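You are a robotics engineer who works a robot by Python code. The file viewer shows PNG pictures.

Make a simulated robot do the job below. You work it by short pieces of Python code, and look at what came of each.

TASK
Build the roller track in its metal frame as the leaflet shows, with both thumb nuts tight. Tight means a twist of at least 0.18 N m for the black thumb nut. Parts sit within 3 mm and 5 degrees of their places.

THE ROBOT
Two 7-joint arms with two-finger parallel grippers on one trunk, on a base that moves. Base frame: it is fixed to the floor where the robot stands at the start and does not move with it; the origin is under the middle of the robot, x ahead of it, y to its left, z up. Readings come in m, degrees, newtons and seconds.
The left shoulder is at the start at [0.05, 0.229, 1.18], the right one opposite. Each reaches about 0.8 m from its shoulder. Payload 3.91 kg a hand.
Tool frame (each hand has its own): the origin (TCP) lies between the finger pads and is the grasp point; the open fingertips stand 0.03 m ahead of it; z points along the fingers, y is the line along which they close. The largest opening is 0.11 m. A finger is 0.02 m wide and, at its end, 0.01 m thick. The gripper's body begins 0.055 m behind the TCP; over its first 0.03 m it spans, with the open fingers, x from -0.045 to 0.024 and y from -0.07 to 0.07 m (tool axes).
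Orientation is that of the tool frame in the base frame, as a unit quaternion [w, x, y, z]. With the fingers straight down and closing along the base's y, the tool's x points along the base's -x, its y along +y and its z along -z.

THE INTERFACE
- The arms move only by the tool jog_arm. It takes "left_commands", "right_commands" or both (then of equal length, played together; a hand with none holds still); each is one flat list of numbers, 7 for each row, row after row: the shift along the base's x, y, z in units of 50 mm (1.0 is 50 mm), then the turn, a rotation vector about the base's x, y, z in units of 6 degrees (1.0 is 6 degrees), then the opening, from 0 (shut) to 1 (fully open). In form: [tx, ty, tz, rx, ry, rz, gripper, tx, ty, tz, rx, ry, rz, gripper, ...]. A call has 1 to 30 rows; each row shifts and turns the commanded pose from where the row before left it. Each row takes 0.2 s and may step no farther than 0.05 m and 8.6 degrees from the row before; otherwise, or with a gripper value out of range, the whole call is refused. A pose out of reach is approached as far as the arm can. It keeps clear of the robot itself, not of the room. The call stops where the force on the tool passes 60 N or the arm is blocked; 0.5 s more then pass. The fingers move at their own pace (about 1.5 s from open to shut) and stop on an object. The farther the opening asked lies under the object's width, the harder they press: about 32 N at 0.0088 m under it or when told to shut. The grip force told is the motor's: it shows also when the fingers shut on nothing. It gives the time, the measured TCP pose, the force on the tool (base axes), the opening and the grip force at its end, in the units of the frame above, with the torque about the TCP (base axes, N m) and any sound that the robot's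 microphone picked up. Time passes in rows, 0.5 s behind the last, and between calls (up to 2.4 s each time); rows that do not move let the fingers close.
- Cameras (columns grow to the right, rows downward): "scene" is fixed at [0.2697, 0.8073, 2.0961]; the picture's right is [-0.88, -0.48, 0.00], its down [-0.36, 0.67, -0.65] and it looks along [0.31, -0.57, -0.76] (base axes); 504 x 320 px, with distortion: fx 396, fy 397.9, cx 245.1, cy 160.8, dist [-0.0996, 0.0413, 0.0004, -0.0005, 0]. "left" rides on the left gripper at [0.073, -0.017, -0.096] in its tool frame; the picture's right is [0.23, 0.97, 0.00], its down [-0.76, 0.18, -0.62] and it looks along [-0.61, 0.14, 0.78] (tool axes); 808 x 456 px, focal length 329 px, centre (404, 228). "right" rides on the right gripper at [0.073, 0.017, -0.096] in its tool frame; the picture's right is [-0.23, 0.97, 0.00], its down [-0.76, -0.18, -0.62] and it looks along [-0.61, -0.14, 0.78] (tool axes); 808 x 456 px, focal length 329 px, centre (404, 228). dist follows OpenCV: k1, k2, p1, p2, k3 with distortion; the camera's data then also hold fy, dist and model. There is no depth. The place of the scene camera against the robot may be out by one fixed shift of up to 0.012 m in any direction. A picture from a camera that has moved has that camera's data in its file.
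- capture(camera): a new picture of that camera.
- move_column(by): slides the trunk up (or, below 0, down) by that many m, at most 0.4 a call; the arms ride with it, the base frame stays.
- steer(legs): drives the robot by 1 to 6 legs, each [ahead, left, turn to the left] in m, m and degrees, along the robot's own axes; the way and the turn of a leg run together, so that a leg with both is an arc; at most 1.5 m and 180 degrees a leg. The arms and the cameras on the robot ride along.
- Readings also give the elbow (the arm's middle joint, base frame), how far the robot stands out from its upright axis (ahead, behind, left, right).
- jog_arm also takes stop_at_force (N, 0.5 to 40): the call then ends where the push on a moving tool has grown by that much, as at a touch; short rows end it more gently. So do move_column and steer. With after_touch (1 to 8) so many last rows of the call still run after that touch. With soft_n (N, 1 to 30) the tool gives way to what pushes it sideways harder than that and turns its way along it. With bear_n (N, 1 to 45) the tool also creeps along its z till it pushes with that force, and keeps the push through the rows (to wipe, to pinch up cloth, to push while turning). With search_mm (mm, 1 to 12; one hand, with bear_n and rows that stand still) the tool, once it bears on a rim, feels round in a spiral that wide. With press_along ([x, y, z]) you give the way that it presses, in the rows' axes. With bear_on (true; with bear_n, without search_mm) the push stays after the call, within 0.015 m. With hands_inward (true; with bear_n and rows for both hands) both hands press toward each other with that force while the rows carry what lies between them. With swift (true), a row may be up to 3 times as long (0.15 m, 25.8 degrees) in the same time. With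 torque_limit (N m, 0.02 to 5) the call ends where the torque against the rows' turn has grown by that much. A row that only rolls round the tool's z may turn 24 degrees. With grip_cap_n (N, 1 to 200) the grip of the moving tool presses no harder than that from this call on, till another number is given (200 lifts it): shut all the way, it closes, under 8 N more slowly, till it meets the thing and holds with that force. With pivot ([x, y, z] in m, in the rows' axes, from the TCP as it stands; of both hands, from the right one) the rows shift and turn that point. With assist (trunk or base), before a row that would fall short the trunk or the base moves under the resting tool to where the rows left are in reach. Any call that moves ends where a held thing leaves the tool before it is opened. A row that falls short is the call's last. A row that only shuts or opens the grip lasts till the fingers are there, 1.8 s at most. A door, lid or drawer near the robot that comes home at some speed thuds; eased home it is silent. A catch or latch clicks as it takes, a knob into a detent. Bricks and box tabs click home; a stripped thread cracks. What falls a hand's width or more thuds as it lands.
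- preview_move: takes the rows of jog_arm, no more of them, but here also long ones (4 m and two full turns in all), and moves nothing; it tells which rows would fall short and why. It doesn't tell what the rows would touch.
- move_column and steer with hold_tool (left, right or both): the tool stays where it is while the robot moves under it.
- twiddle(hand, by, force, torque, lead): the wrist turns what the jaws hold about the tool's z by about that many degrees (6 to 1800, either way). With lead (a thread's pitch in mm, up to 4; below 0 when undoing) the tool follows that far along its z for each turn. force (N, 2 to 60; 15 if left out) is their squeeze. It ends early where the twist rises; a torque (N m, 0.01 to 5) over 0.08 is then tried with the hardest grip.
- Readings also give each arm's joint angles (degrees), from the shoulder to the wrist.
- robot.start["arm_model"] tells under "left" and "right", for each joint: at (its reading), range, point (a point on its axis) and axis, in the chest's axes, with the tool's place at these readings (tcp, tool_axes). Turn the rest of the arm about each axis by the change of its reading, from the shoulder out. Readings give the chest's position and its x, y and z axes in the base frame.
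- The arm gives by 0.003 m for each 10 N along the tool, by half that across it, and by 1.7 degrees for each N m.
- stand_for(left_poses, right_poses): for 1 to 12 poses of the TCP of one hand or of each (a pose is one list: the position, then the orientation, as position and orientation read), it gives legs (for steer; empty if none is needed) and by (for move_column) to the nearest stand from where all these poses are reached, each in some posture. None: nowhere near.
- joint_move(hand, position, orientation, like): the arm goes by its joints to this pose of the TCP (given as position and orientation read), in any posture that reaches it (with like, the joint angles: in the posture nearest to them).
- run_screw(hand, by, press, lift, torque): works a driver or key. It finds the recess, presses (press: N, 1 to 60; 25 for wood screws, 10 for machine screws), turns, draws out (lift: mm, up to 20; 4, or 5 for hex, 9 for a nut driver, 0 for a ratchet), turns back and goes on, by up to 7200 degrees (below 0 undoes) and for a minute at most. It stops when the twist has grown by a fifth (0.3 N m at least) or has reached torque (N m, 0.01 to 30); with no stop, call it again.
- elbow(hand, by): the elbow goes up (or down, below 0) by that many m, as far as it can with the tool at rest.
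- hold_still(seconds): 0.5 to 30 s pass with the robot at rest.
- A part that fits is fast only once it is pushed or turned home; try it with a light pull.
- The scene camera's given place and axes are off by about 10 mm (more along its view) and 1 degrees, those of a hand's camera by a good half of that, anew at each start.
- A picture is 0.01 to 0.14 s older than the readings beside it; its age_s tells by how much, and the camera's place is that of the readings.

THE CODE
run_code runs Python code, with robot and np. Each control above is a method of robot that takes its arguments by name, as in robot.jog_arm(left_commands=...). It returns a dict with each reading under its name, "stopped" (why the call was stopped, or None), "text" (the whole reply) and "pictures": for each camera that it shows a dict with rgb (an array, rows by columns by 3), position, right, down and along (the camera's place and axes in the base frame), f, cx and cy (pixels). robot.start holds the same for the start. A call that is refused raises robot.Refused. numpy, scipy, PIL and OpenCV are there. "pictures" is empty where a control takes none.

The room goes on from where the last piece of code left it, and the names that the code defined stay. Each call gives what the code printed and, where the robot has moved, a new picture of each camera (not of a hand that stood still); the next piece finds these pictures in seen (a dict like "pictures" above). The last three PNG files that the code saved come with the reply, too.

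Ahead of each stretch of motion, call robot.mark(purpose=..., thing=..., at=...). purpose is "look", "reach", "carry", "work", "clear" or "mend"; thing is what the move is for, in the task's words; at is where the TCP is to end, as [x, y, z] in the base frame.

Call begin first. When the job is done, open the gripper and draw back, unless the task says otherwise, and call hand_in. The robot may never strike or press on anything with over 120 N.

Request:
begin()

```text
The code runs in /workdir/runs/start0.
time_s: 0.0
left_position: [0.2907, 0.4974, 1.1233]
left_orientation: [0.0, 0.0, 1.0, 0.0]
left_ft_force: [0.6, -0.1, -0.4]
left_wrist_torque: [-0.03, -0.01, -0.03]
left_gripper_width: 0.11
left_grip_force: 0.1
left_joint angles: [36.1, 115.3, -28.3, 109.8, 112.6, -92.5, 6.6]
left_elbow: [-0.0068, 0.5151, 1.2907]
right_position: [0.3249, -0.1387, 1.1789]
right_orientation: [0.0, 0.0, 1.0, 0.0]
right_ft_force: [-0.3, 0.2, 0.0]
right_wrist_torque: [0.04, 0.01, 0.02]
right_gripper_width: 0.1098
right_grip_force: 0.0
right_joint angles: [99.9, 38.1, -61.7, 118.9, -64.5, 115.2, -91.4]
right_elbow: [0.2987, -0.4076, 1.2315]
trunk travel left (down, up): [-0.4, 0.103]
robot x, y, heading: [0.0058, -0.0013, -0.4]
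stands out: [0.375, 0.295, 0.574, 0.476]
chest position: [-0.0001, -0.0001, 1.1795]
chest axes: [[1.0, 0.0, 0.0], [0.0, 1.0, 0.0], [0.0, 0.0, 1.0]]
at 0 s; pictures: scene, right, left
```

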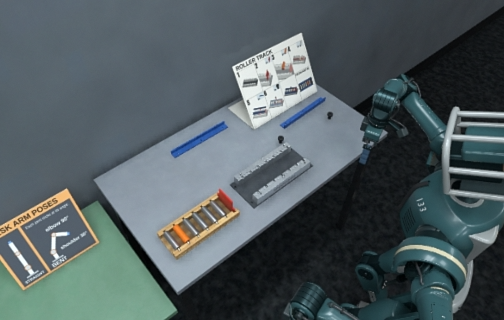

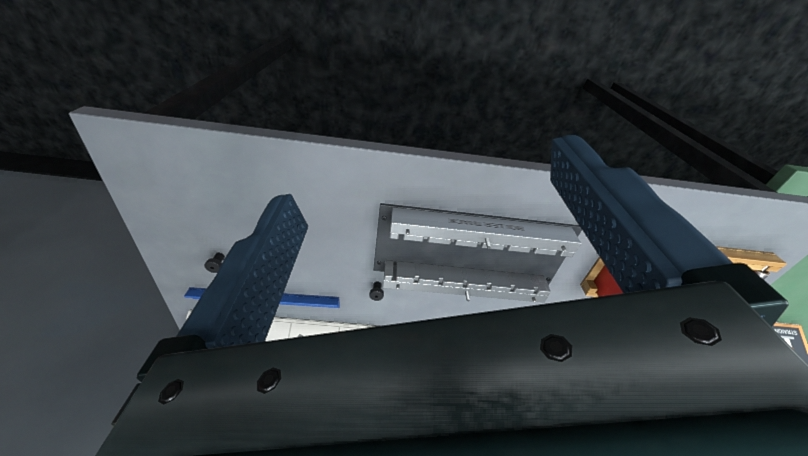

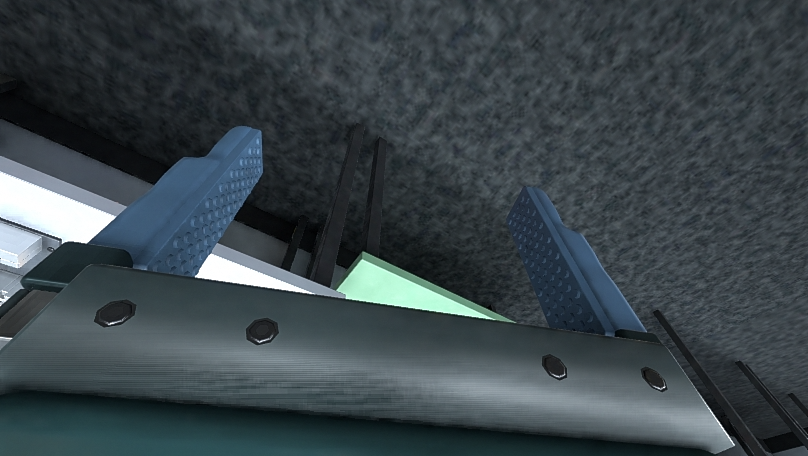

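```python
import cv2, os
from PIL import Image
print(os.getcwd())
st=robot.start
print(st.keys())
for k,v in st['pictures'].items():
    print(k,{a:(b if a!='rgb' else b.shape) for a,b in v.items()})
print(st['arm_model'])
def save(img,name,box=None,s=1):
    im=Image.fromarray(img)
    if box: im=im.crop(box)
    if s!=1: im=im.resize((int(im.width*s),int(im.height*s)),Image.BICUBIC)
    im.save(name)
P=st['pictures']
save(P['scene']['rgb'],'a.png',(140,20,380,270),5)
save(P['scene']['rgb'],'b.png',(220,25,330,135),10)
save(P['right']['rgb'],'c.png',(350,180,650,330),5)
```

```text
/workdir/runs/start0
dict_keys(['stopped', 'text', 'time_s', 'left_position', 'left_orientation', 'left_ft_force', 'left_wrist_torque', 'left_gripper_width', 'left_grip_force', 'left_joint angles', 'left_elbow', 'right_position', 'right_orientation', 'right_ft_force', 'right_wrist_torque', 'right_gripper_width', 'right_grip_force', 'right_joint angles', 'right_elbow', 'trunk travel left (down, up)', 'robot x, y, heading', 'stands out', 'chest position', 'chest axes', 'pictures', 'arm_model'])
scene {'position': array([0.2697, 0.8073, 2.0961]), 'right': array([-0.8774, -0.4798,  0.    ]), 'down': array([-0.3648,  0.667 , -0.6497]), 'along': array([ 0.3117, -0.57  , -0.7602]), 'f': 396.0, 'cx': 245.1, 'cy': 160.8, 'fy': 397.9, 'dist': array([-0.0996,  0.0413,  0.0004, -0.0005,  0.    ]), 'model': 'radial', 'age_s': 0.086, 'rgb': (320, 504, 3)}
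right {'position': array([ 0.2504, -0.1226,  1.2748]), 'right': array([2.276e-01, 9.737e-01, 2.000e-04]), 'down': array([ 0.762 , -0.1782,  0.6226]), 'along': array([ 0.6063, -0.1415, -0.7826]), 'f': 329.2, 'cx': 404.0, 'cy': 228.0, 'age_s': 0.025, 'rgb': (456, 808, 3)}
left {'position': array([0.2179, 0.4794, 1.2169]), 'right': array([-0.2281,  0.9736,  0.0021]), 'down': array([0.7623, 0.1773, 0.6225]), 'along': array([ 0.6057,  0.1437, -0.7826]), 'f': 329.2, 'cx': 404.0, 'cy': 228.0, 'age_s': 0.042, 'rgb': (456, 808, 3)}
{'left': {'at': [36.05, 115.34, -28.29, 109.75, 112.56, -92.55, 6.61], 'range': [[-66.0, 170.0], [-23.0, 147.0], [-147.0, 147.0], [2.0, 144.0], [-164.0, 164.0], [-115.0, 115.0], [-172.0, 172.0]], 'point': [[0.05, 0.1646, 0.0], [0.05, 0.229, 0.0], [0.0266, 0.313, 0.0322], [-0.0088, 0.5132, 0.1107], [0.0882, 0.5206, 0.1227], [0.2907, 0.4973, 0.1318], [0.2907, 0.4973, 0.0768]], 'axis': [[0.0, -1.0, 0.0], [0.8085, 0.0, 0.5885], [0.2519, -0.9038, -0.3461], [0.0851, 0.3769, -0.9223], [-0.9924, 0.1145, -0.0448], [-0.1146, -0.9934, -0.0006], [-0.0004, -0.0005, 1.0]], 'slides': [False, False, False, False, False, False, False], 'tcp': [0.2908, 0.4974, -0.0582], 'tool_axes': [[-1.0, -0.0004, -0.0004], [-0.0004, 1.0, 0.0005], [0.0004, 0.0005, -1.0]]}, 'right': {'at': [99.91, 38.1, -61.68, 118.94, -64.48, 115.16, -91.37], 'range': [[-66.0, 170.0], [-23.0, 147.0], [-147.0, 147.0], [2.0, 144.0], [-164.0, 164.0], [-115.0, 115.0], [-172.0, 172.0]], 'point': [[0.05, -0.1646, 0.0], [0.05, -0.229, 0.0], [0.1221, -0.2864, 0.0126], [0.2994, -0.4064, 0.0532], [0.3194, -0.3237, 0.1018], [0.3238, -0.1391, 0.1886], [0.3238, -0.1391, 0.1336]], 'axis': [[0.0, -1.0, 0.0], [0.1722, 0.0, -0.9851], [0.7751, -0.6171, 0.1355], [-0.4399, -0.3733, 0.8168], [0.0217, 0.9048, 0.4252], [-0.9997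, 0.024, 0.0], [0.0, 0.0001, -1.0]], 'slides': [False, False, False, False, False, False, False], 'tcp': [0.3238, -0.1391, -0.0014], 'tool_axes': [[-1.0, 0.0001, 0.0], [0.0001, 1.0, 0.0001], [0.0, 0.0001, -1.0]]}}
at 0 s; pictures: a.png, b.png, c.png
```

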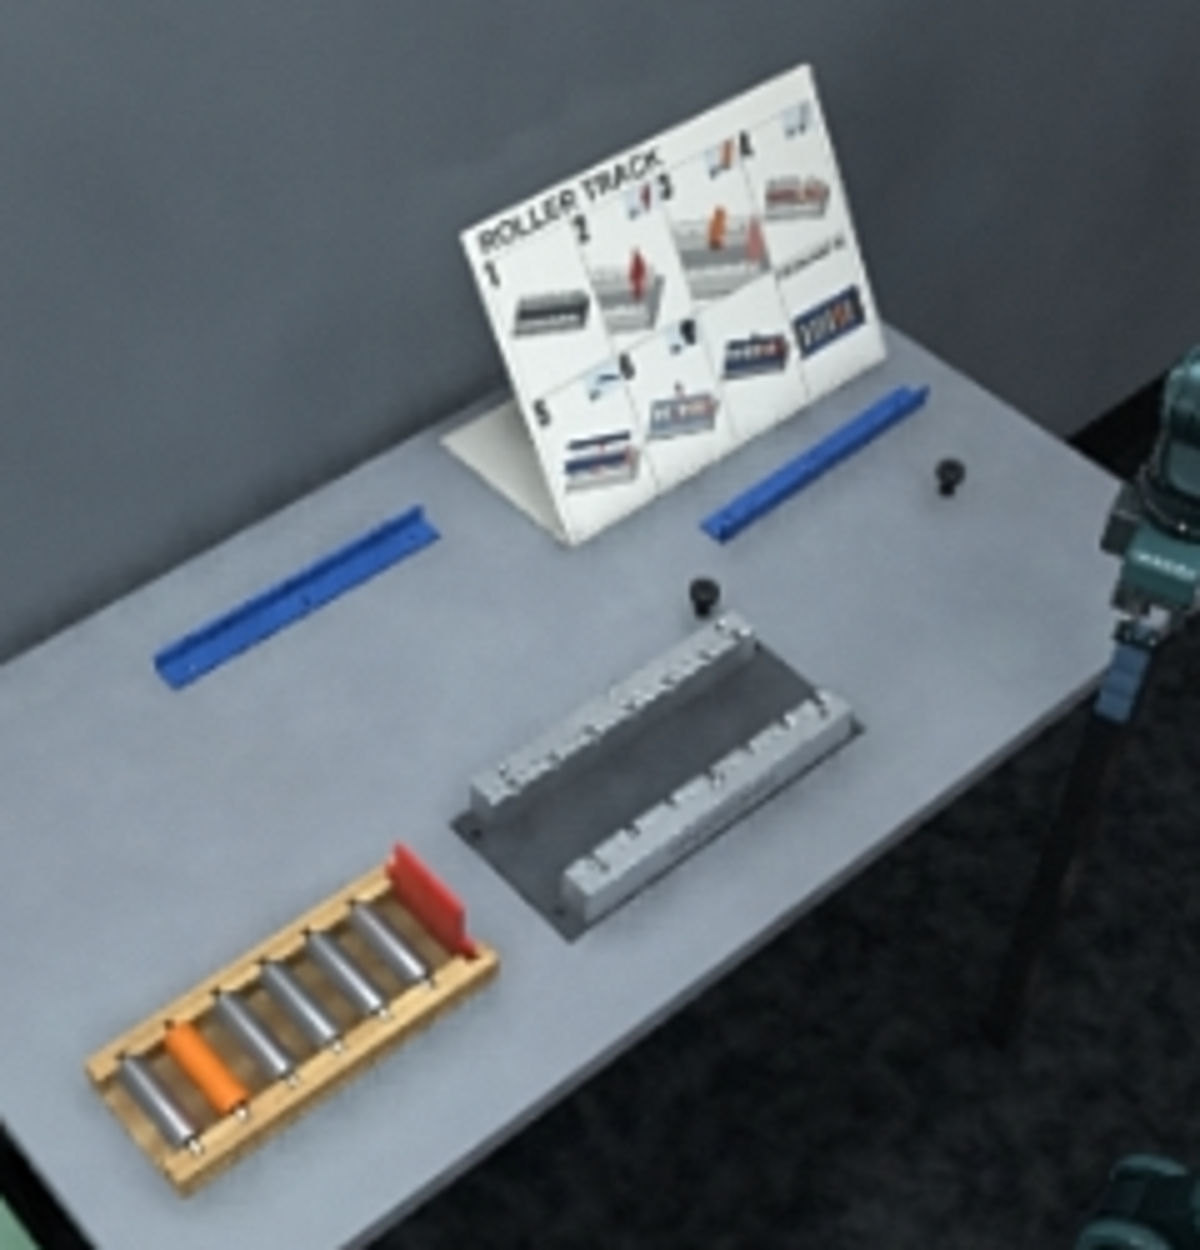

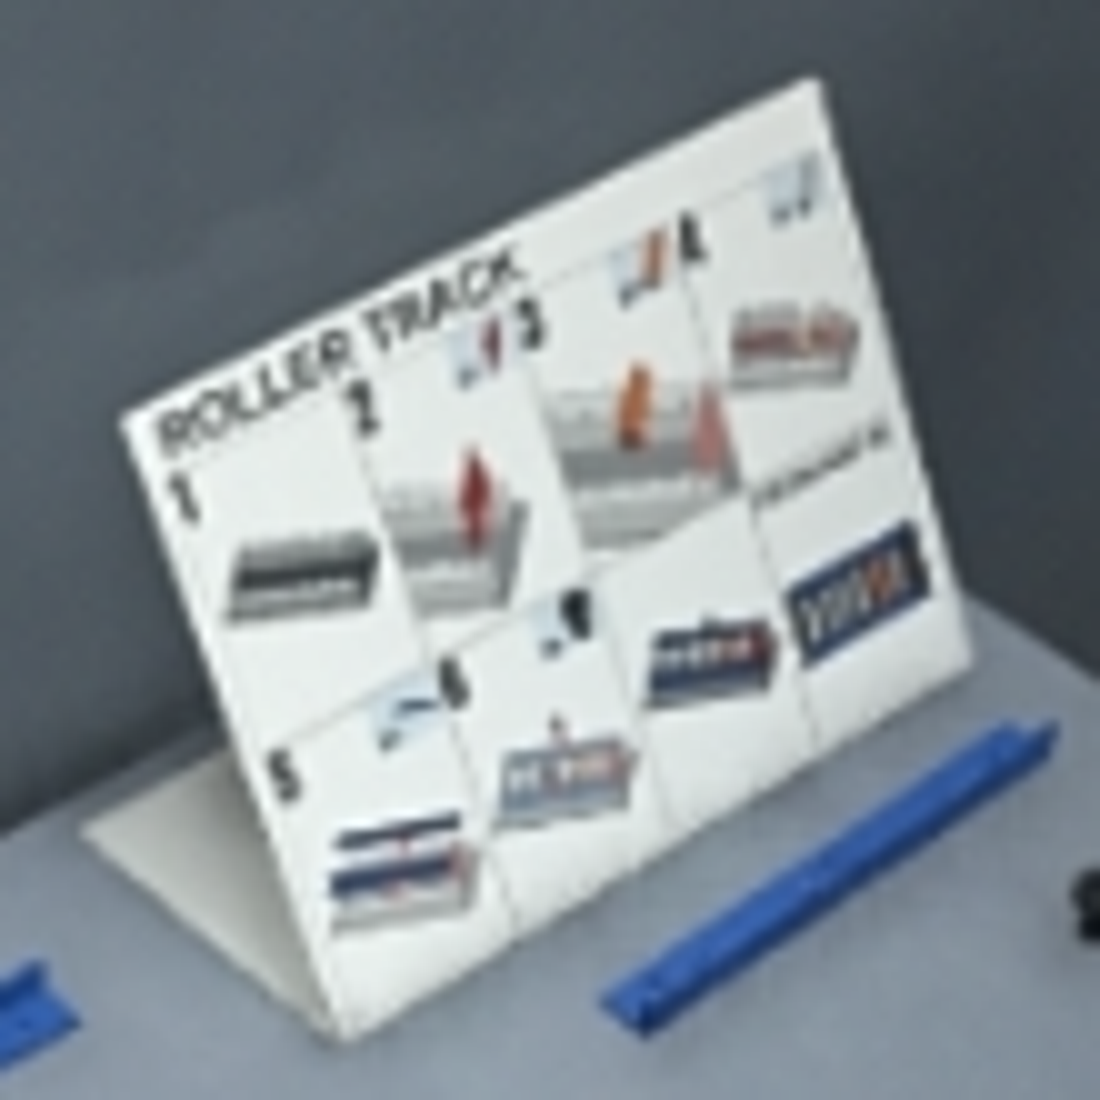

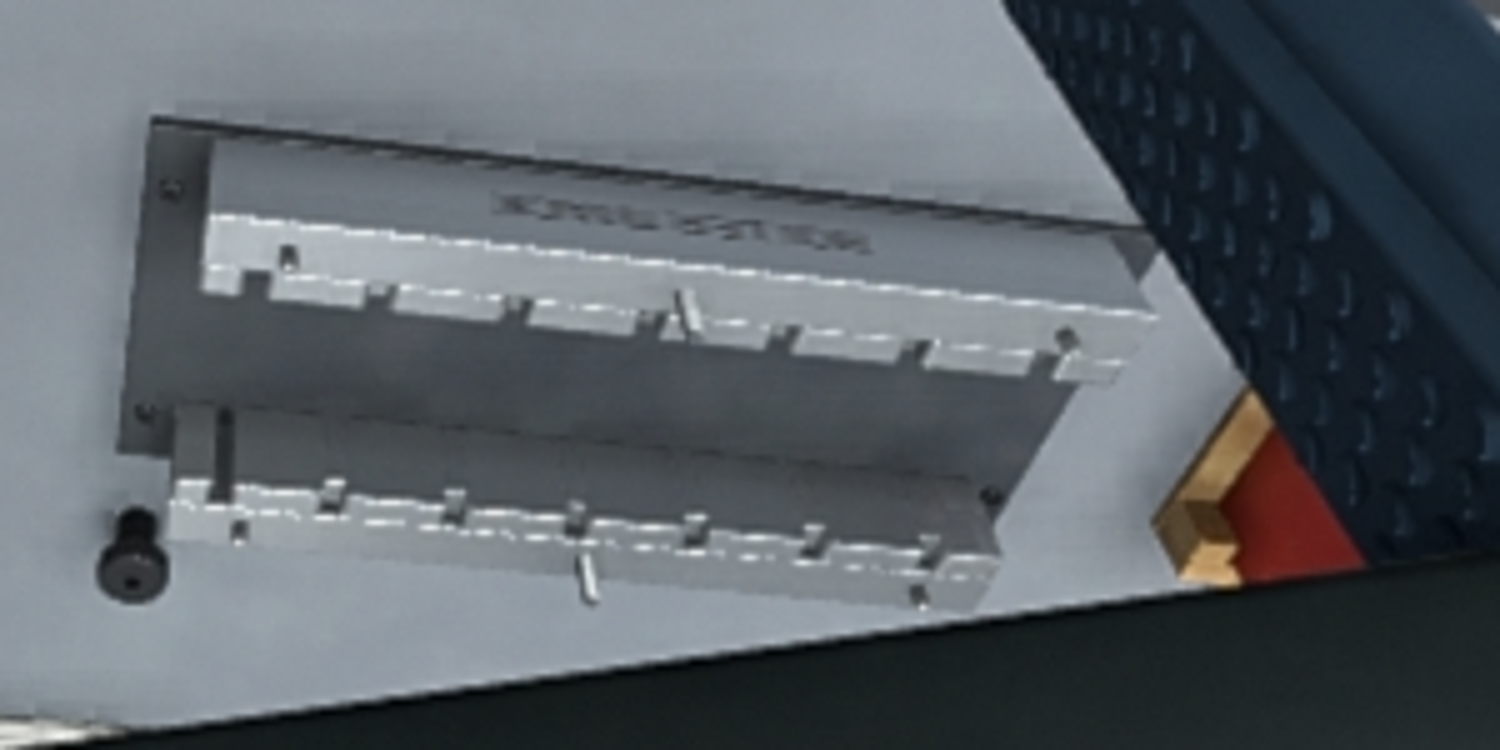

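```python
from scipy.spatial.transform import Rotation as Rot
np.set_printoptions(precision=4,suppress=True,linewidth=160)
def ray(c,u,v):
    if 'dist' in c:
        K=np.array([[c['f'],0,c['cx']],[0,c['fy'],c['cy']],[0,0,1]])
        x,y=cv2.undistortPoints(np.array([[[u,v]]],float),K,np.array(c['dist'],float))[0,0]
    else:
        x,y=(u-c['cx'])/c['f'],(v-c['cy'])/c['f']
    d=np.array(c['along'])+x*np.array(c['right'])+y*np.array(c['down'])
    return np.array(c['position'],float),d/np.linalg.norm(d)
def proj(c,p):
    p=np.atleast_2d(np.array(p,float))-np.array(c['position'])
    X=np.stack([p@c['right'],p@c['down'],p@c['along']],1)
    if 'dist' in c:
        K=np.array([[c['f'],0,c['cx']],[0,c['fy'],c['cy']],[0,0,1]])
        return cv2.projectPoints(X,np.zeros(3),np.zeros(3),K,np.array(c['dist'],float))[0][:,0]
    return np.stack([c['cx']+c['f']*X[:,0]/X[:,2],c['cy']+c['f']*X[:,1]/X[:,2]],1)
def onz(c,u,v,z):
    o,d=ray(c,u,v); return o+d*(z-o[2])/d[2]
def tri(obs):
    A=np.zeros((3,3));b=np.zeros(3);R=[]
    for c,u,v in obs:
        o,d=ray(c,u,v);M=np.eye(3)-np.outer(d,d);A+=M;b+=M@o;R.append((o,M))
    p=np.linalg.solve(A,b)
    return p,[round(float(np.linalg.norm(M@(p-o))),4) for o,M in R]
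S=P['scene'];R0=P['right'];L0=P['left']
def s5(x,y): return (140+x/5-0.5,20+y/5-0.5)
def r5(x,y): return (350+x/5-0.5,180+y/5-0.5)
print('plate near right',tri([(S,*s5(866,730)),(R0,*r5(152,118))]))
print('nut1 top',tri([(S,*s5(704,590)),(R0,*r5(132,575))]))
print('nut2 top',tri([(S,*s5(950,470)),(R0,213,266)]))
print('near rail right top outer',tri([(S,*s5(853,709)),(R0,*r5(207,213))]))
print('near rail left top outer',tri([(S,*s5(585,897)),(R0,*r5(1155,318))]))
for z in (0.78,0.8,0.82,0.84):
    print(z,[onz(S,*s5(*q),z) for q in [(450,825),(570,942),(866,730)]])
```

```text
plate near right (array([ 0.5191, -0.2242,  0.8622]), [0.004, 0.004])
nut1 top (array([ 0.6947, -0.2808,  0.8851]), [0.0041, 0.0041])
nut2 top (array([ 0.5678, -0.5345,  0.8758]), [0.0027, 0.0027])
near rail right top outer (array([ 0.5295, -0.2083,  0.8998]), [0.0032, 0.0032])
near rail left top outer (array([0.6295, 0.0586, 0.906 ]), [0.0046, 0.0046])
0.78 [array([ 0.8043, -0.0351,  0.78  ]), array([0.6624, 0.0195, 0.78  ]), array([ 0.539 , -0.2969,  0.78  ])]
0.8 [array([ 0.7962, -0.0223,  0.8   ]), array([0.6564, 0.0315, 0.8   ]), array([ 0.5349, -0.2801,  0.8   ])]
0.82 [array([ 0.7881, -0.0095,  0.82  ]), array([0.6505, 0.0434, 0.82  ]), array([ 0.5308, -0.2634,  0.82  ])]
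0.84 [array([0.78  , 0.0033, 0.84  ]), array([0.6445, 0.0554, 0.84  ]), array([ 0.5267, -0.2466,  0.84  ])]
at 0 s; pictures: none, as the robot has not moved
```

```python
def topview(c,z,x0,x1,y0,y1,res=0.001,grid=0.1,img=None):
    xs=np.arange(x1,x0,-res);ys=np.arange(y1,y0,-res)
    X,Y=np.meshgrid(xs,ys,indexing='ij')
    uv=proj(c,np.stack([X.ravel(),Y.ravel(),np.full(X.size,z)],1)).reshape(X.shape+(2,)).astype(np.float32)
    im=cv2.remap(c['rgb'] if img is None else img,uv[...,0],uv[...,1],cv2.INTER_CUBIC)
    if grid:
        for x in np.arange(np.ceil(x0/grid)*grid,x1,grid):
            r=int((x1-x)/res);cv2.line(im,(0,r),(im.shape[1],r),(255,255,0),1);cv2.putText(im,'%.2f'%x,(2,r-2),0,0.45,(255,255,0),1)
        for y in np.arange(np.ceil(y0/grid)*grid,y1,grid):
            q=int((y1-y)/res);cv2.line(im,(q,0),(q,im.shape[0]),(255,255,0),1);cv2.putText(im,'%.2f'%y,(q+2,12),0,0.45,(255,255,0),1)
    return im
# average several scene pictures
ims=[robot.capture(camera='scene')['pictures']['scene']['rgb'].astype(float) for _ in range(8)]
Savg=np.mean(ims,0).round().astype(np.uint8)
save(topview(S,0.86,0.2,1.3,-0.8,0.7,0.00125,img=Savg),'a.png')
save(Savg,'b.png',(220,25,330,135),10)
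```

```text
at 0 s; pictures: a.png, b.png
```

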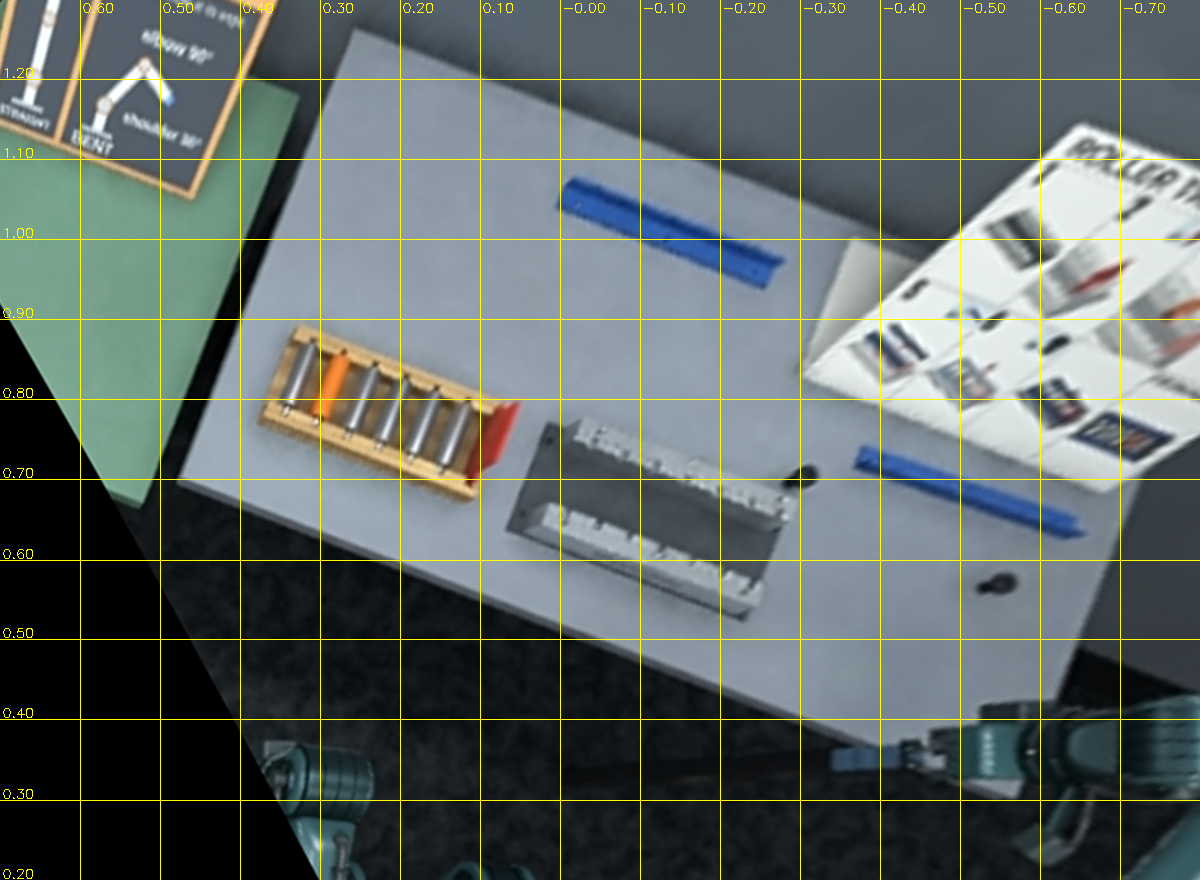

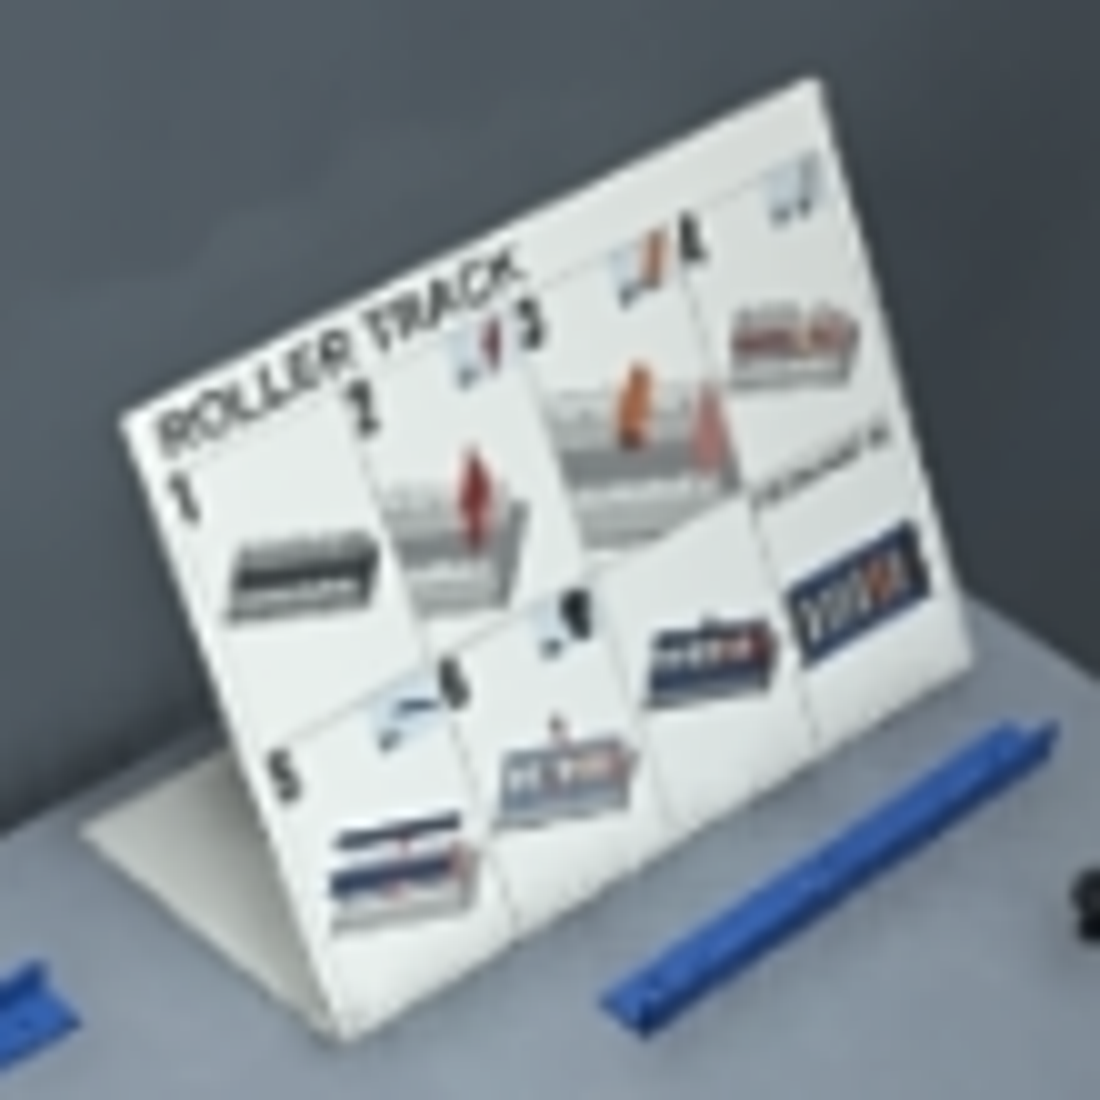

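```python
g=(255*(Savg/255.)**0.55).astype(np.uint8)
im=cv2.resize(g[60:320,270:504],None,fx=5,fy=5,interpolation=cv2.INTER_CUBIC)
for z,r,col in [(0.0,0.3,(255,0,0)),(0.25,0.3,(255,128,0)),(0.86,0.15,(255,255,0)),(1.18,0.15,(0,255,0))]:
    t=np.linspace(0,2*np.pi,60)
    uv=proj(S,np.stack([r*np.cos(t),r*np.sin(t),np.full_like(t,z)],1))
    cv2.polylines(im,[((uv+0.5-[270,60])*5).astype(np.int32)],True,col,1)
save(im,'a.png')
TH=np.radians(-21)
U=np.array([np.cos(TH),np.sin(TH),0]);V=np.array([-np.sin(TH),np.cos(TH),0]);Z=np.array([0,0,1.])
def W(u,v,z): return u*U+v*V+z*Z
def T(p): return np.array([p@U,p@V,p[2]])
RD=Rot.from_quat([0,1,0,0])
def ori(yaw=0,tilt=0,roll=0):
    # yaw about z (deg, from the table's depth axis); tilt forward (fingers away from the robot)
    return Rot.from_euler('z',TH+np.radians(yaw))*Rot.from_euler('y',-tilt,degrees=True)*Rot.from_euler('x',roll,degrees=True)*RD
def q_(R): x,y,z,w=R.as_quat(); return [w,x,y,z]
def R_(q): return Rot.from_quat([q[1],q[2],q[3],q[0]])
def pose(p,R): return [float(a) for a in list(p)+q_(R)]
for nm,p in dict(strip1=[1.005,-0.135,0.87],strip2=[0.68,-0.5,0.87],frame=[0.645,-0.1,0.9],tray=[0.79,0.22,0.9],nut1=[0.695,-0.281,0.88],nut2=[0.568,-0.535,0.88],edge=[0.695,0.478,0.86],edge2=[0.37,-0.40,0.86]).items(): print(nm,T(np.array(p)))
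for tl in (0,20,35):
    r=robot.stand_for(left_poses=[pose([1.005,-0.135,0.9],ori(0,tl))]);print(tl,r['text'])
    r=robot.stand_for(left_poses=[pose([1.005,-0.135,0.9],ori(-90,0,tl))]);print(tl,r['text'])
```

```text
strip1 [0.9866 0.2341 0.87  ]
strip2 [ 0.814  -0.2231  0.87  ]
frame [0.638  0.1378 0.9   ]
tray [0.6587 0.4885 0.9   ]
nut1 [ 0.7495 -0.0133  0.88  ]
nut2 [ 0.722  -0.2959  0.88  ]
edge [0.4775 0.6953 0.86  ]
edge2 [ 0.4888 -0.2408  0.86  ]
0 legs: [[0.3, 0.0, 0.0], [0.0, 0.0, -90.0]]
by: -0.2
0 legs: [[0.3, 0.0, 0.0], [0.0, 0.0, -90.0]]
by: -0.2
20 legs: [[0.3, 0.0, 0.0], [0.0, 0.0, -60.0]]
by: 0.0
20 legs: [[0.3, 0.0, 0.0], [0.0, 0.0, -60.0]]
by: 0.0
35 legs: [[0.3, -0.15, 0.0], [0.0, 0.0, -30.0]]
by: 0.0
35 legs: [[0.3, -0.15, 0.0], [0.0, 0.0, -30.0]]
by: 0.0
at 0 s; pictures: scene, a.png
```

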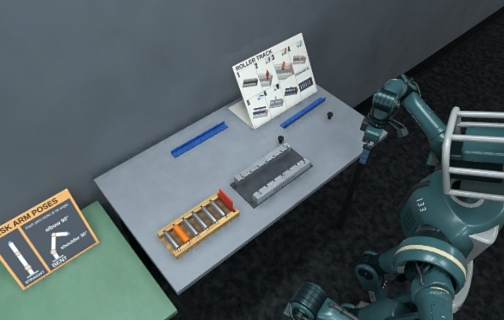

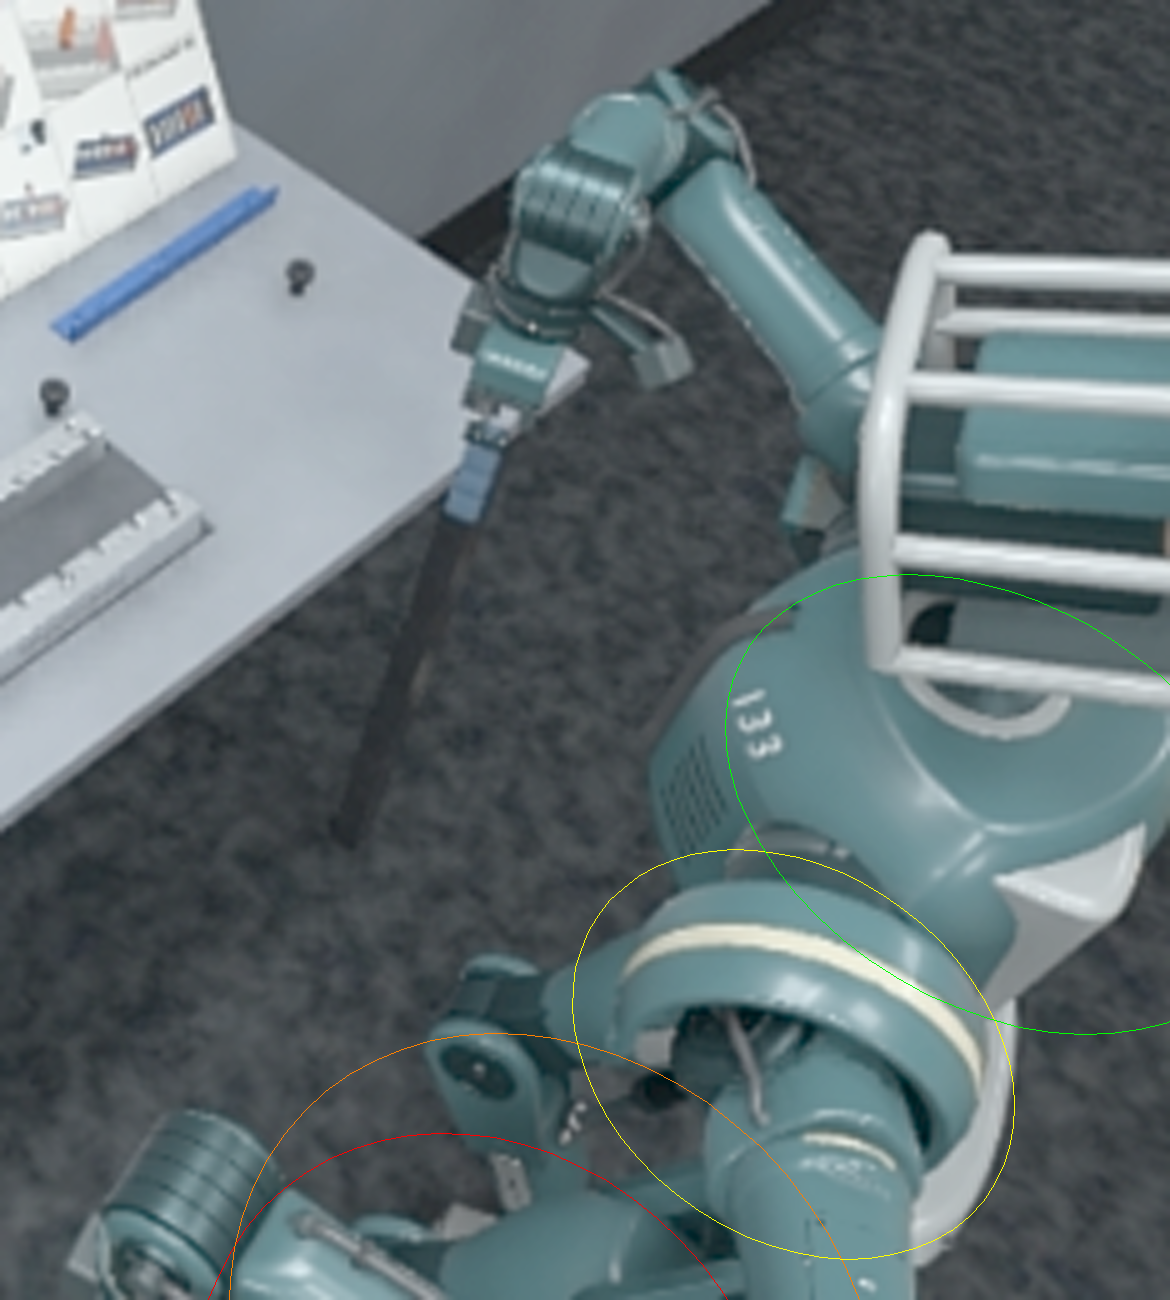

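```python
def ony(c,u,v,y):
    o,d=ray(c,u,v); return o+d*(y-o[1])/d[1]
for nm,(a,b),ys in [('knee',(430,1050),(-0.17,-0.1)),('chest',(650,760),(-0.05,0,0.05)),('thigh',(560,990),(-0.17,-0.1)),('cage',(870,400),(-0.05,0,0.05))]:
    print(nm,[ony(S,270+a/5,60+b/5,y) for y in ys])
# own arm model for planning
AM=st['arm_model']
def fk(hand,q):
    m=AM[hand];R=np.eye(3);t=np.zeros(3);pts=[]
    for i in range(7):
        a=np.array(m['axis'][i]);a/=np.linalg.norm(a);p=np.array(m['point'][i])
        pts.append(R@p+t)
        Ri=Rot.from_rotvec(a*np.radians(q[i]-m['at'][i])).as_matrix()
        t=t+R@(p-Ri@p);R=R@Ri
    return R@np.array(m['tcp'])+t,R@np.array(m['tool_axes']).T,pts
print(fk('left',AM['left']['at'])[:2])
print(fk('left',[0]*7)); print(fk('right',[0]*7))
```

```text
knee [array([ 0.1958, -0.17  ,  0.3296]), array([ 0.2011, -0.1   ,  0.4561])]
chest [array([ 0.1615, -0.05  ,  1.0205]), array([ 0.1678, -0.    ,  1.0833]), array([0.1741, 0.05  , 1.146 ])]
thigh [array([ 0.1202, -0.17  ,  0.5244]), array([ 0.1309, -0.1   ,  0.637 ])]
cage [array([ 0.1486, -0.05  ,  1.367 ]), array([0.1556, 0.    , 1.4095]), array([0.1627, 0.05  , 1.4521])]
(array([ 0.2908,  0.4974, -0.0582]), array([[-1.    , -0.0004,  0.0004],
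       [-0.0004,  1.    ,  0.0005],
       [-0.0004,  0.0005, -1.    ]]))
(array([ 0.05  ,  0.2291, -0.8   ]), array([[-1.    ,  0.0002,  0.0001],
       [ 0.0002,  1.    ,  0.    ],
       [-0.0001,  0.    , -1.    ]]), [array([0.05  , 0.1646, 0.    ]), array([0.05 , 0.229, 0.   ]), array([ 0.05 ,  0.229, -0.093]), array([ 0.07 ,  0.229, -0.31 ]), array([ 0.05  ,  0.229 , -0.4059]), array([ 0.05  ,  0.2291, -0.61  ]), array([ 0.05  ,  0.2291, -0.665 ])])
(array([ 0.0501, -0.2291, -0.8   ]), array([[-1.    , -0.0001,  0.0001],
       [-0.0001,  1.    , -0.    ],
       [-0.0001, -0.    , -1.    ]]), [array([ 0.05  , -0.1646,  0.    ]), array([ 0.05 , -0.229,  0.   ]), array([ 0.05 , -0.229, -0.093]), array([ 0.0701, -0.229 , -0.31  ]), array([ 0.0501, -0.229 , -0.4059]), array([ 0.0501, -0.229 , -0.61  ]), array([ 0.0501, -0.229 , -0.665 ])])
at 0 s; pictures: none, as the robot has not moved
```

```python
def leg_to(cur,tgt):
    x,y,h=cur;X,Y,H=tgt;th=np.radians(H-h);hr=np.radians(h)
    d=np.array([[np.cos(hr),np.sin(hr)],[-np.sin(hr),np.cos(hr)]])@np.array([X-x,Y-y])
    if abs(th)<1e-4: return [float(d[0]),float(d[1]),0.]
    A=np.array([[np.sin(th),-(1-np.cos(th))],[1-np.cos(th),np.sin(th)]])/th
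    a=np.linalg.solve(A,d);return [float(a[0]),float(a[1]),float(H-h)]
tg=W(0.24,0.15,0)
lg=leg_to((0,0,0),(tg[0],tg[1],-21));print(lg)
robot.mark(purpose='reach',thing='roller track parts on the table',at=[float(a) for a in W(0.53,0.647,1.123)])
last=robot.steer(legs=[lg]);print(last['text'])
```

```text
[0.2647961753591306, 0.10433472762488032, -21.0]
time_s: 2.3
left_position: [0.7256, 0.4134, 1.1217]
left_orientation: [-0.001, 0.182, 0.983, 0.0]
left_ft_force: [0.4, 0.1, -0.1]
left_wrist_torque: [0.0, 0.02, -0.01]
left_gripper_width: 0.11
left_grip_force: 0.0
left_joint angles: [36.1, 115.3, -28.3, 109.8, 112.6, -92.5, 6.6]
left_elbow: [0.452, 0.5373, 1.2904]
right_position: [0.5273, -0.1936, 1.1782]
right_orientation: [0.0, 0.183, 0.983, 0.0]
right_ft_force: [0.3, -0.3, 0.4]
right_wrist_torque: [0.02, 0.02, -0.04]
right_gripper_width: 0.1098
right_grip_force: 0.1
right_joint angles: [99.9, 38.1, -61.7, 118.9, -64.5, 115.2, -91.4]
right_elbow: [0.4082, -0.4331, 1.2319]
trunk travel left (down, up): [-0.4, 0.103]
robot x, y, heading: [0.2748, 0.0516, -21.3]
stands out: [0.376, 0.295, 0.575, 0.475]
chest position: [0.2753, 0.0533, 1.1795]
chest axes: [[0.9332, -0.3593, -0.0006], [0.3593, 0.9332, -0.0001], [0.0006, -0.0001, 1.0]]
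at 2 s; pictures: scene, right, left
```

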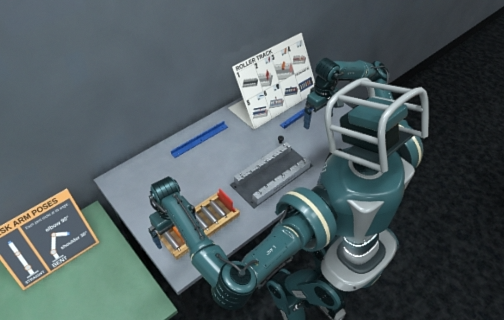

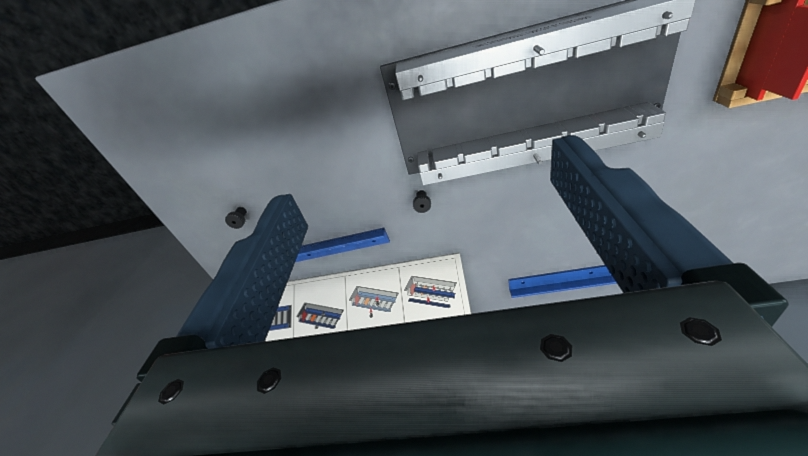

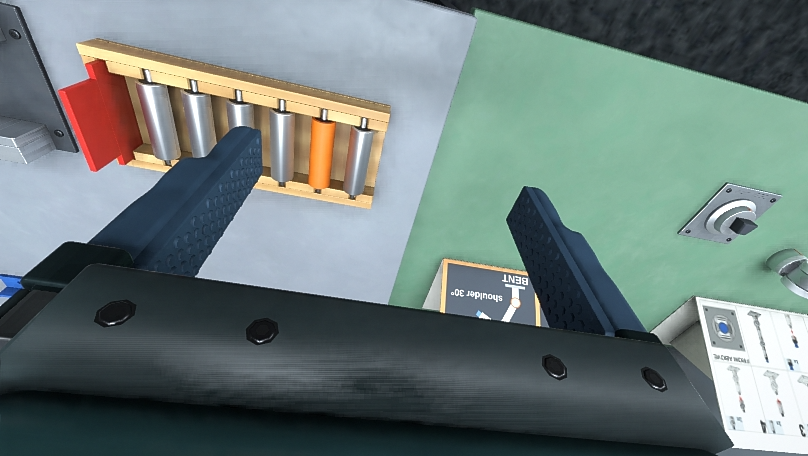

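```python
R1=seen['right'];L1=seen['left'];S1=seen['scene']
def sv(c,name,box,s,rot=True):
    im=Image.fromarray(c['rgb']).crop(box);im=im.resize((int(im.width*s),int(im.height*s)),Image.LANCZOS)
    if rot: im=im.rotate(180)
    im.save(name)
sv(R1,'a.png',(200,190,630,350),3.5)
sv(R1,'b.png',(370,0,808,220),3.5,False)
sv(L1,'c.png',(40,20,410,220),4,False)
```

```text
at 2 s; pictures: a.png, b.png, c.png
```

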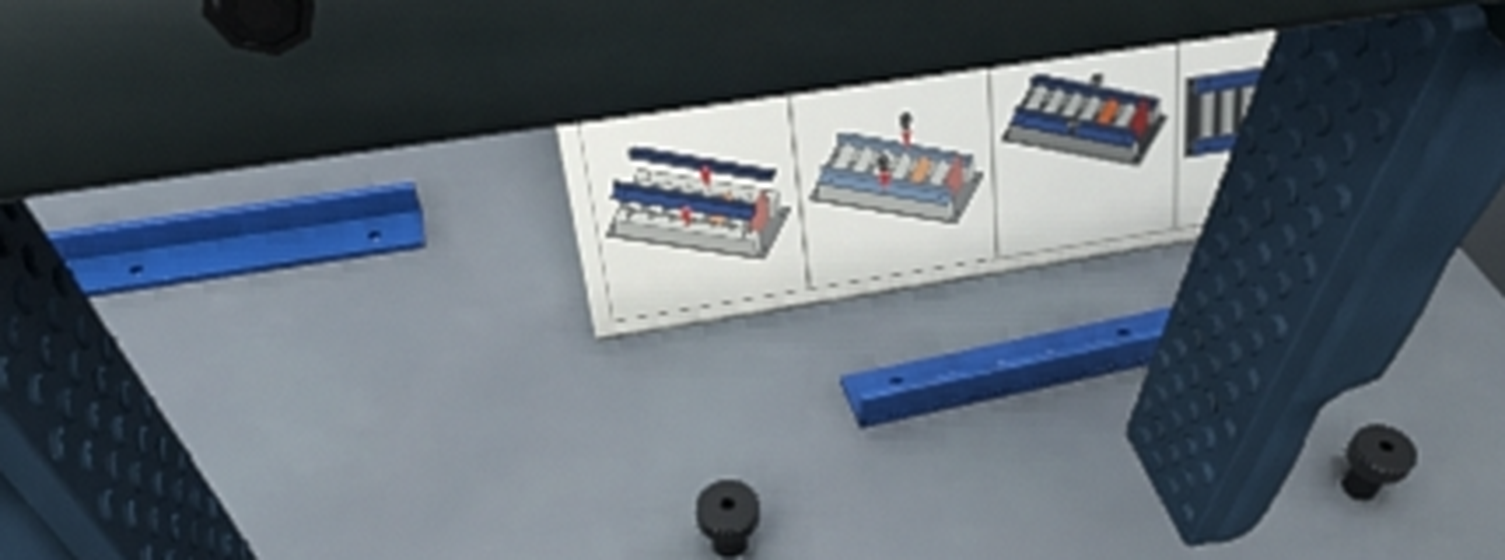

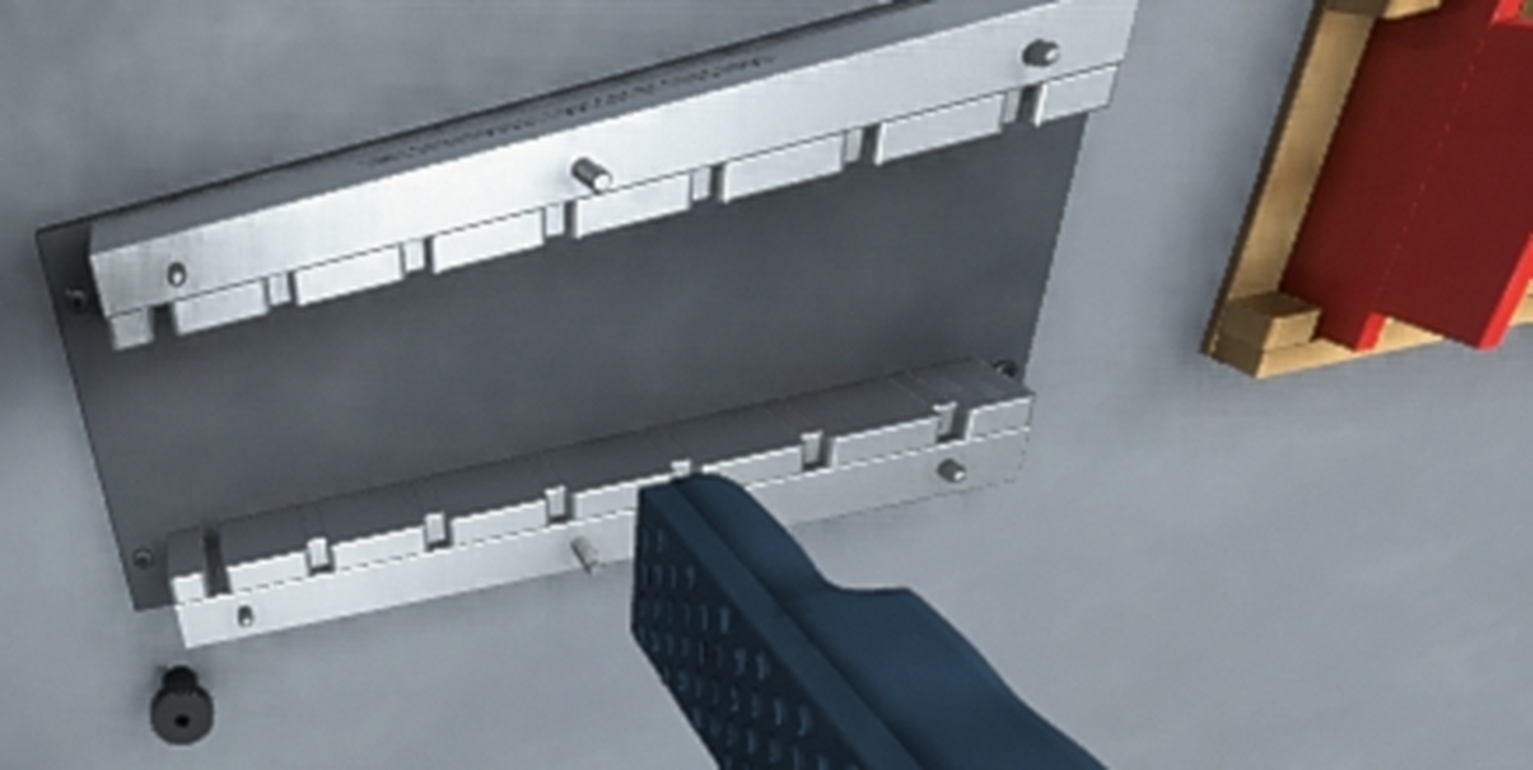

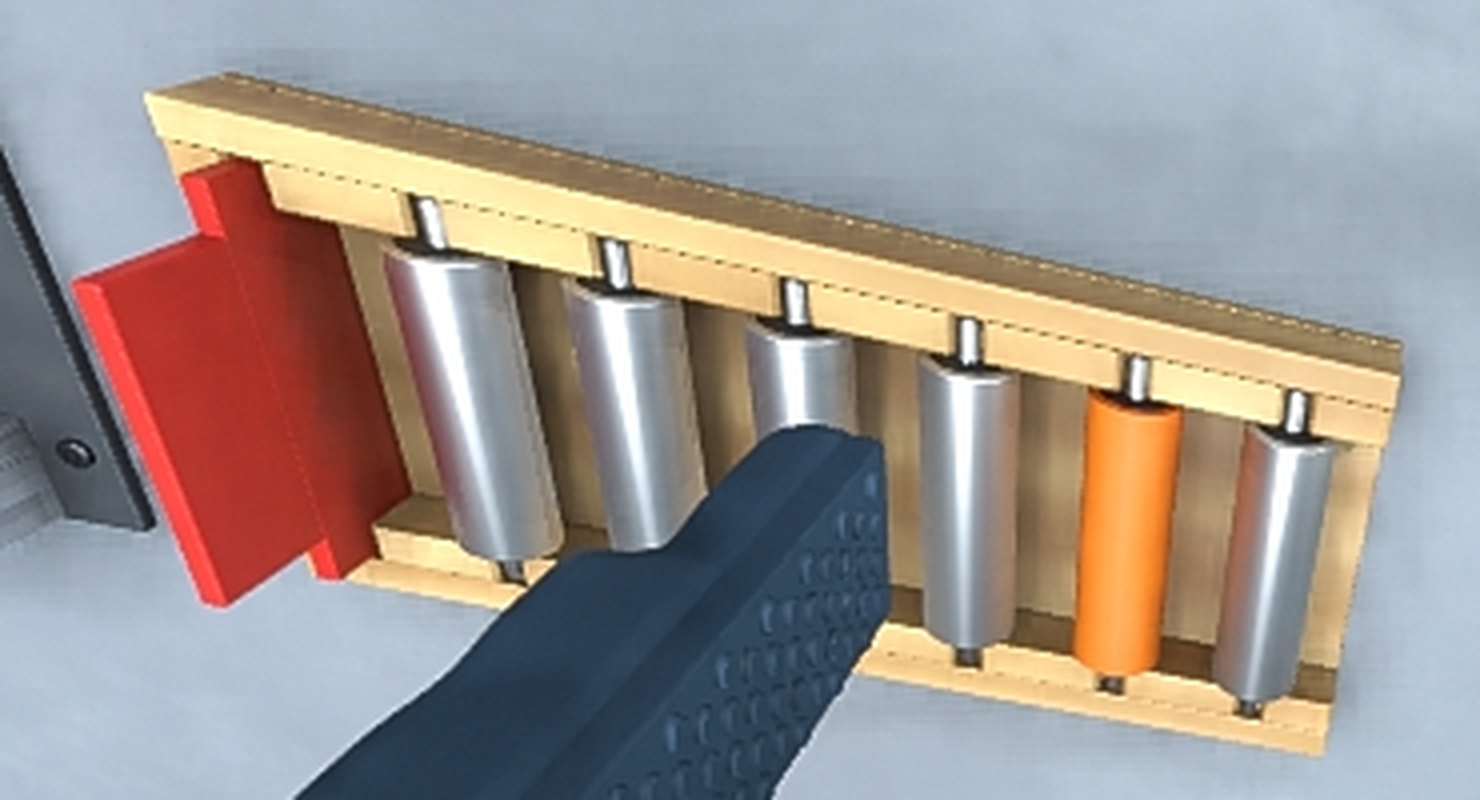

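```python
def onplane(c,u,v,n,d0):
    o,d=ray(c,u,v); return o+d*(d0-o@n)/(d@n)
s10=lambda x,y:(220+x/10-0.5,25+y/10-0.5)
BL=onz(S,*s10(340,1045),0.86);BR=onz(S,*s10(972,660),0.86)
TL=onplane(S,*s10(125,412),V,BL@V);TR=onplane(S,*s10(818,75),V,BR@V)
print([T(p) for p in (BL,BR,TL,TR)], T(onz(R1,459.4,254,0.86)))
CAM={'left':(np.array([0.073,-0.017,-0.096]),),'right':(np.array([0.073,0.017,-0.096]),)}
def cur(hand,r=None):
    r=r or last
    return np.array(r[hand+'_position']),R_(r[hand+'_orientation'])
# nominal camera in the tool frame
CT={}
for h in ('left','right'):
    c=P[h];p,R=cur(h,st);M=R.as_matrix()
    CT[h]=(M.T@(c['position']-p),M.T@np.stack([c['right'],c['down'],c['along']],1));print(CT[h])
def camat(h,p,R):
    M=R.as_matrix();A=M@CT[h][1]
    return dict(position=p+M@CT[h][0],right=A[:,0],down=A[:,1],along=A[:,2],f=329.2,cx=404.,cy=228.)
def simleaf(p,R):
    c=camat('right',p,R);im=R1['rgb'].copy()
    for i in range(5):
        a=BL+(BR-BL)*i/4;b=TL+(TR-TL)*i/4;uv=proj(c,[a,b]).astype(int);cv2.line(im,tuple(map(int,uv[0])),tuple(map(int,uv[1])),(255,0,0),2)
    for t in (0.03,0.45,0.87,1):
        a=BL+(TL-BL)*t;b=BR+(TR-BR)*t;uv=proj(c,[a,b]).astype(int);cv2.line(im,tuple(map(int,uv[0])),tuple(map(int,uv[1])),(255,0,0),2)
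    return im
c1=[(W(0.68,-0.14,1.09),ori(0,45)),(W(0.70,-0.15,1.10),ori(0,35)),(W(0.66,-0.12,1.13),ori(-5,30)),(W(0.72,-0.16,1.06),ori(5,45))]
ims=[simleaf(*a) for a in c1]
save(np.vstack([np.hstack(ims[:2]),np.hstack(ims[2:])]),'a.png')
l4=lambda x,y:(40+x/4-0.5,20+y/4-0.5)
print('red top near',tri([(S,*s5(462,912)),(L1,*l4(88,283))]), 'far',tri([(S,*s5(398,847)),(L1,*l4(216,604))]))
```

```text
[array([0.8838, 0.0196, 0.86  ]), array([ 0.8839, -0.3898,  0.86  ]), array([1.0242, 0.0196, 1.1188]), array([ 1.0248, -0.3898,  1.1145])] [0.8881 0.0302 0.86  ]
(array([ 0.0728, -0.018 , -0.0936]), array([[ 0.2281, -0.7623, -0.6057],
       [ 0.9736,  0.1773,  0.1437],
       [-0.0021, -0.6225,  0.7826]]))
(array([ 0.0745,  0.0161, -0.0959]), array([[-0.2276, -0.762 , -0.6063],
       [ 0.9737, -0.1782, -0.1415],
       [-0.0002, -0.6226,  0.7826]]))
red top near (array([0.696 , 0.1232, 0.926 ]), [0.0027, 0.0027]) far (array([0.77  , 0.0908, 0.9201]), [0.0009, 0.0009])
at 2 s; pictures: a.png
```

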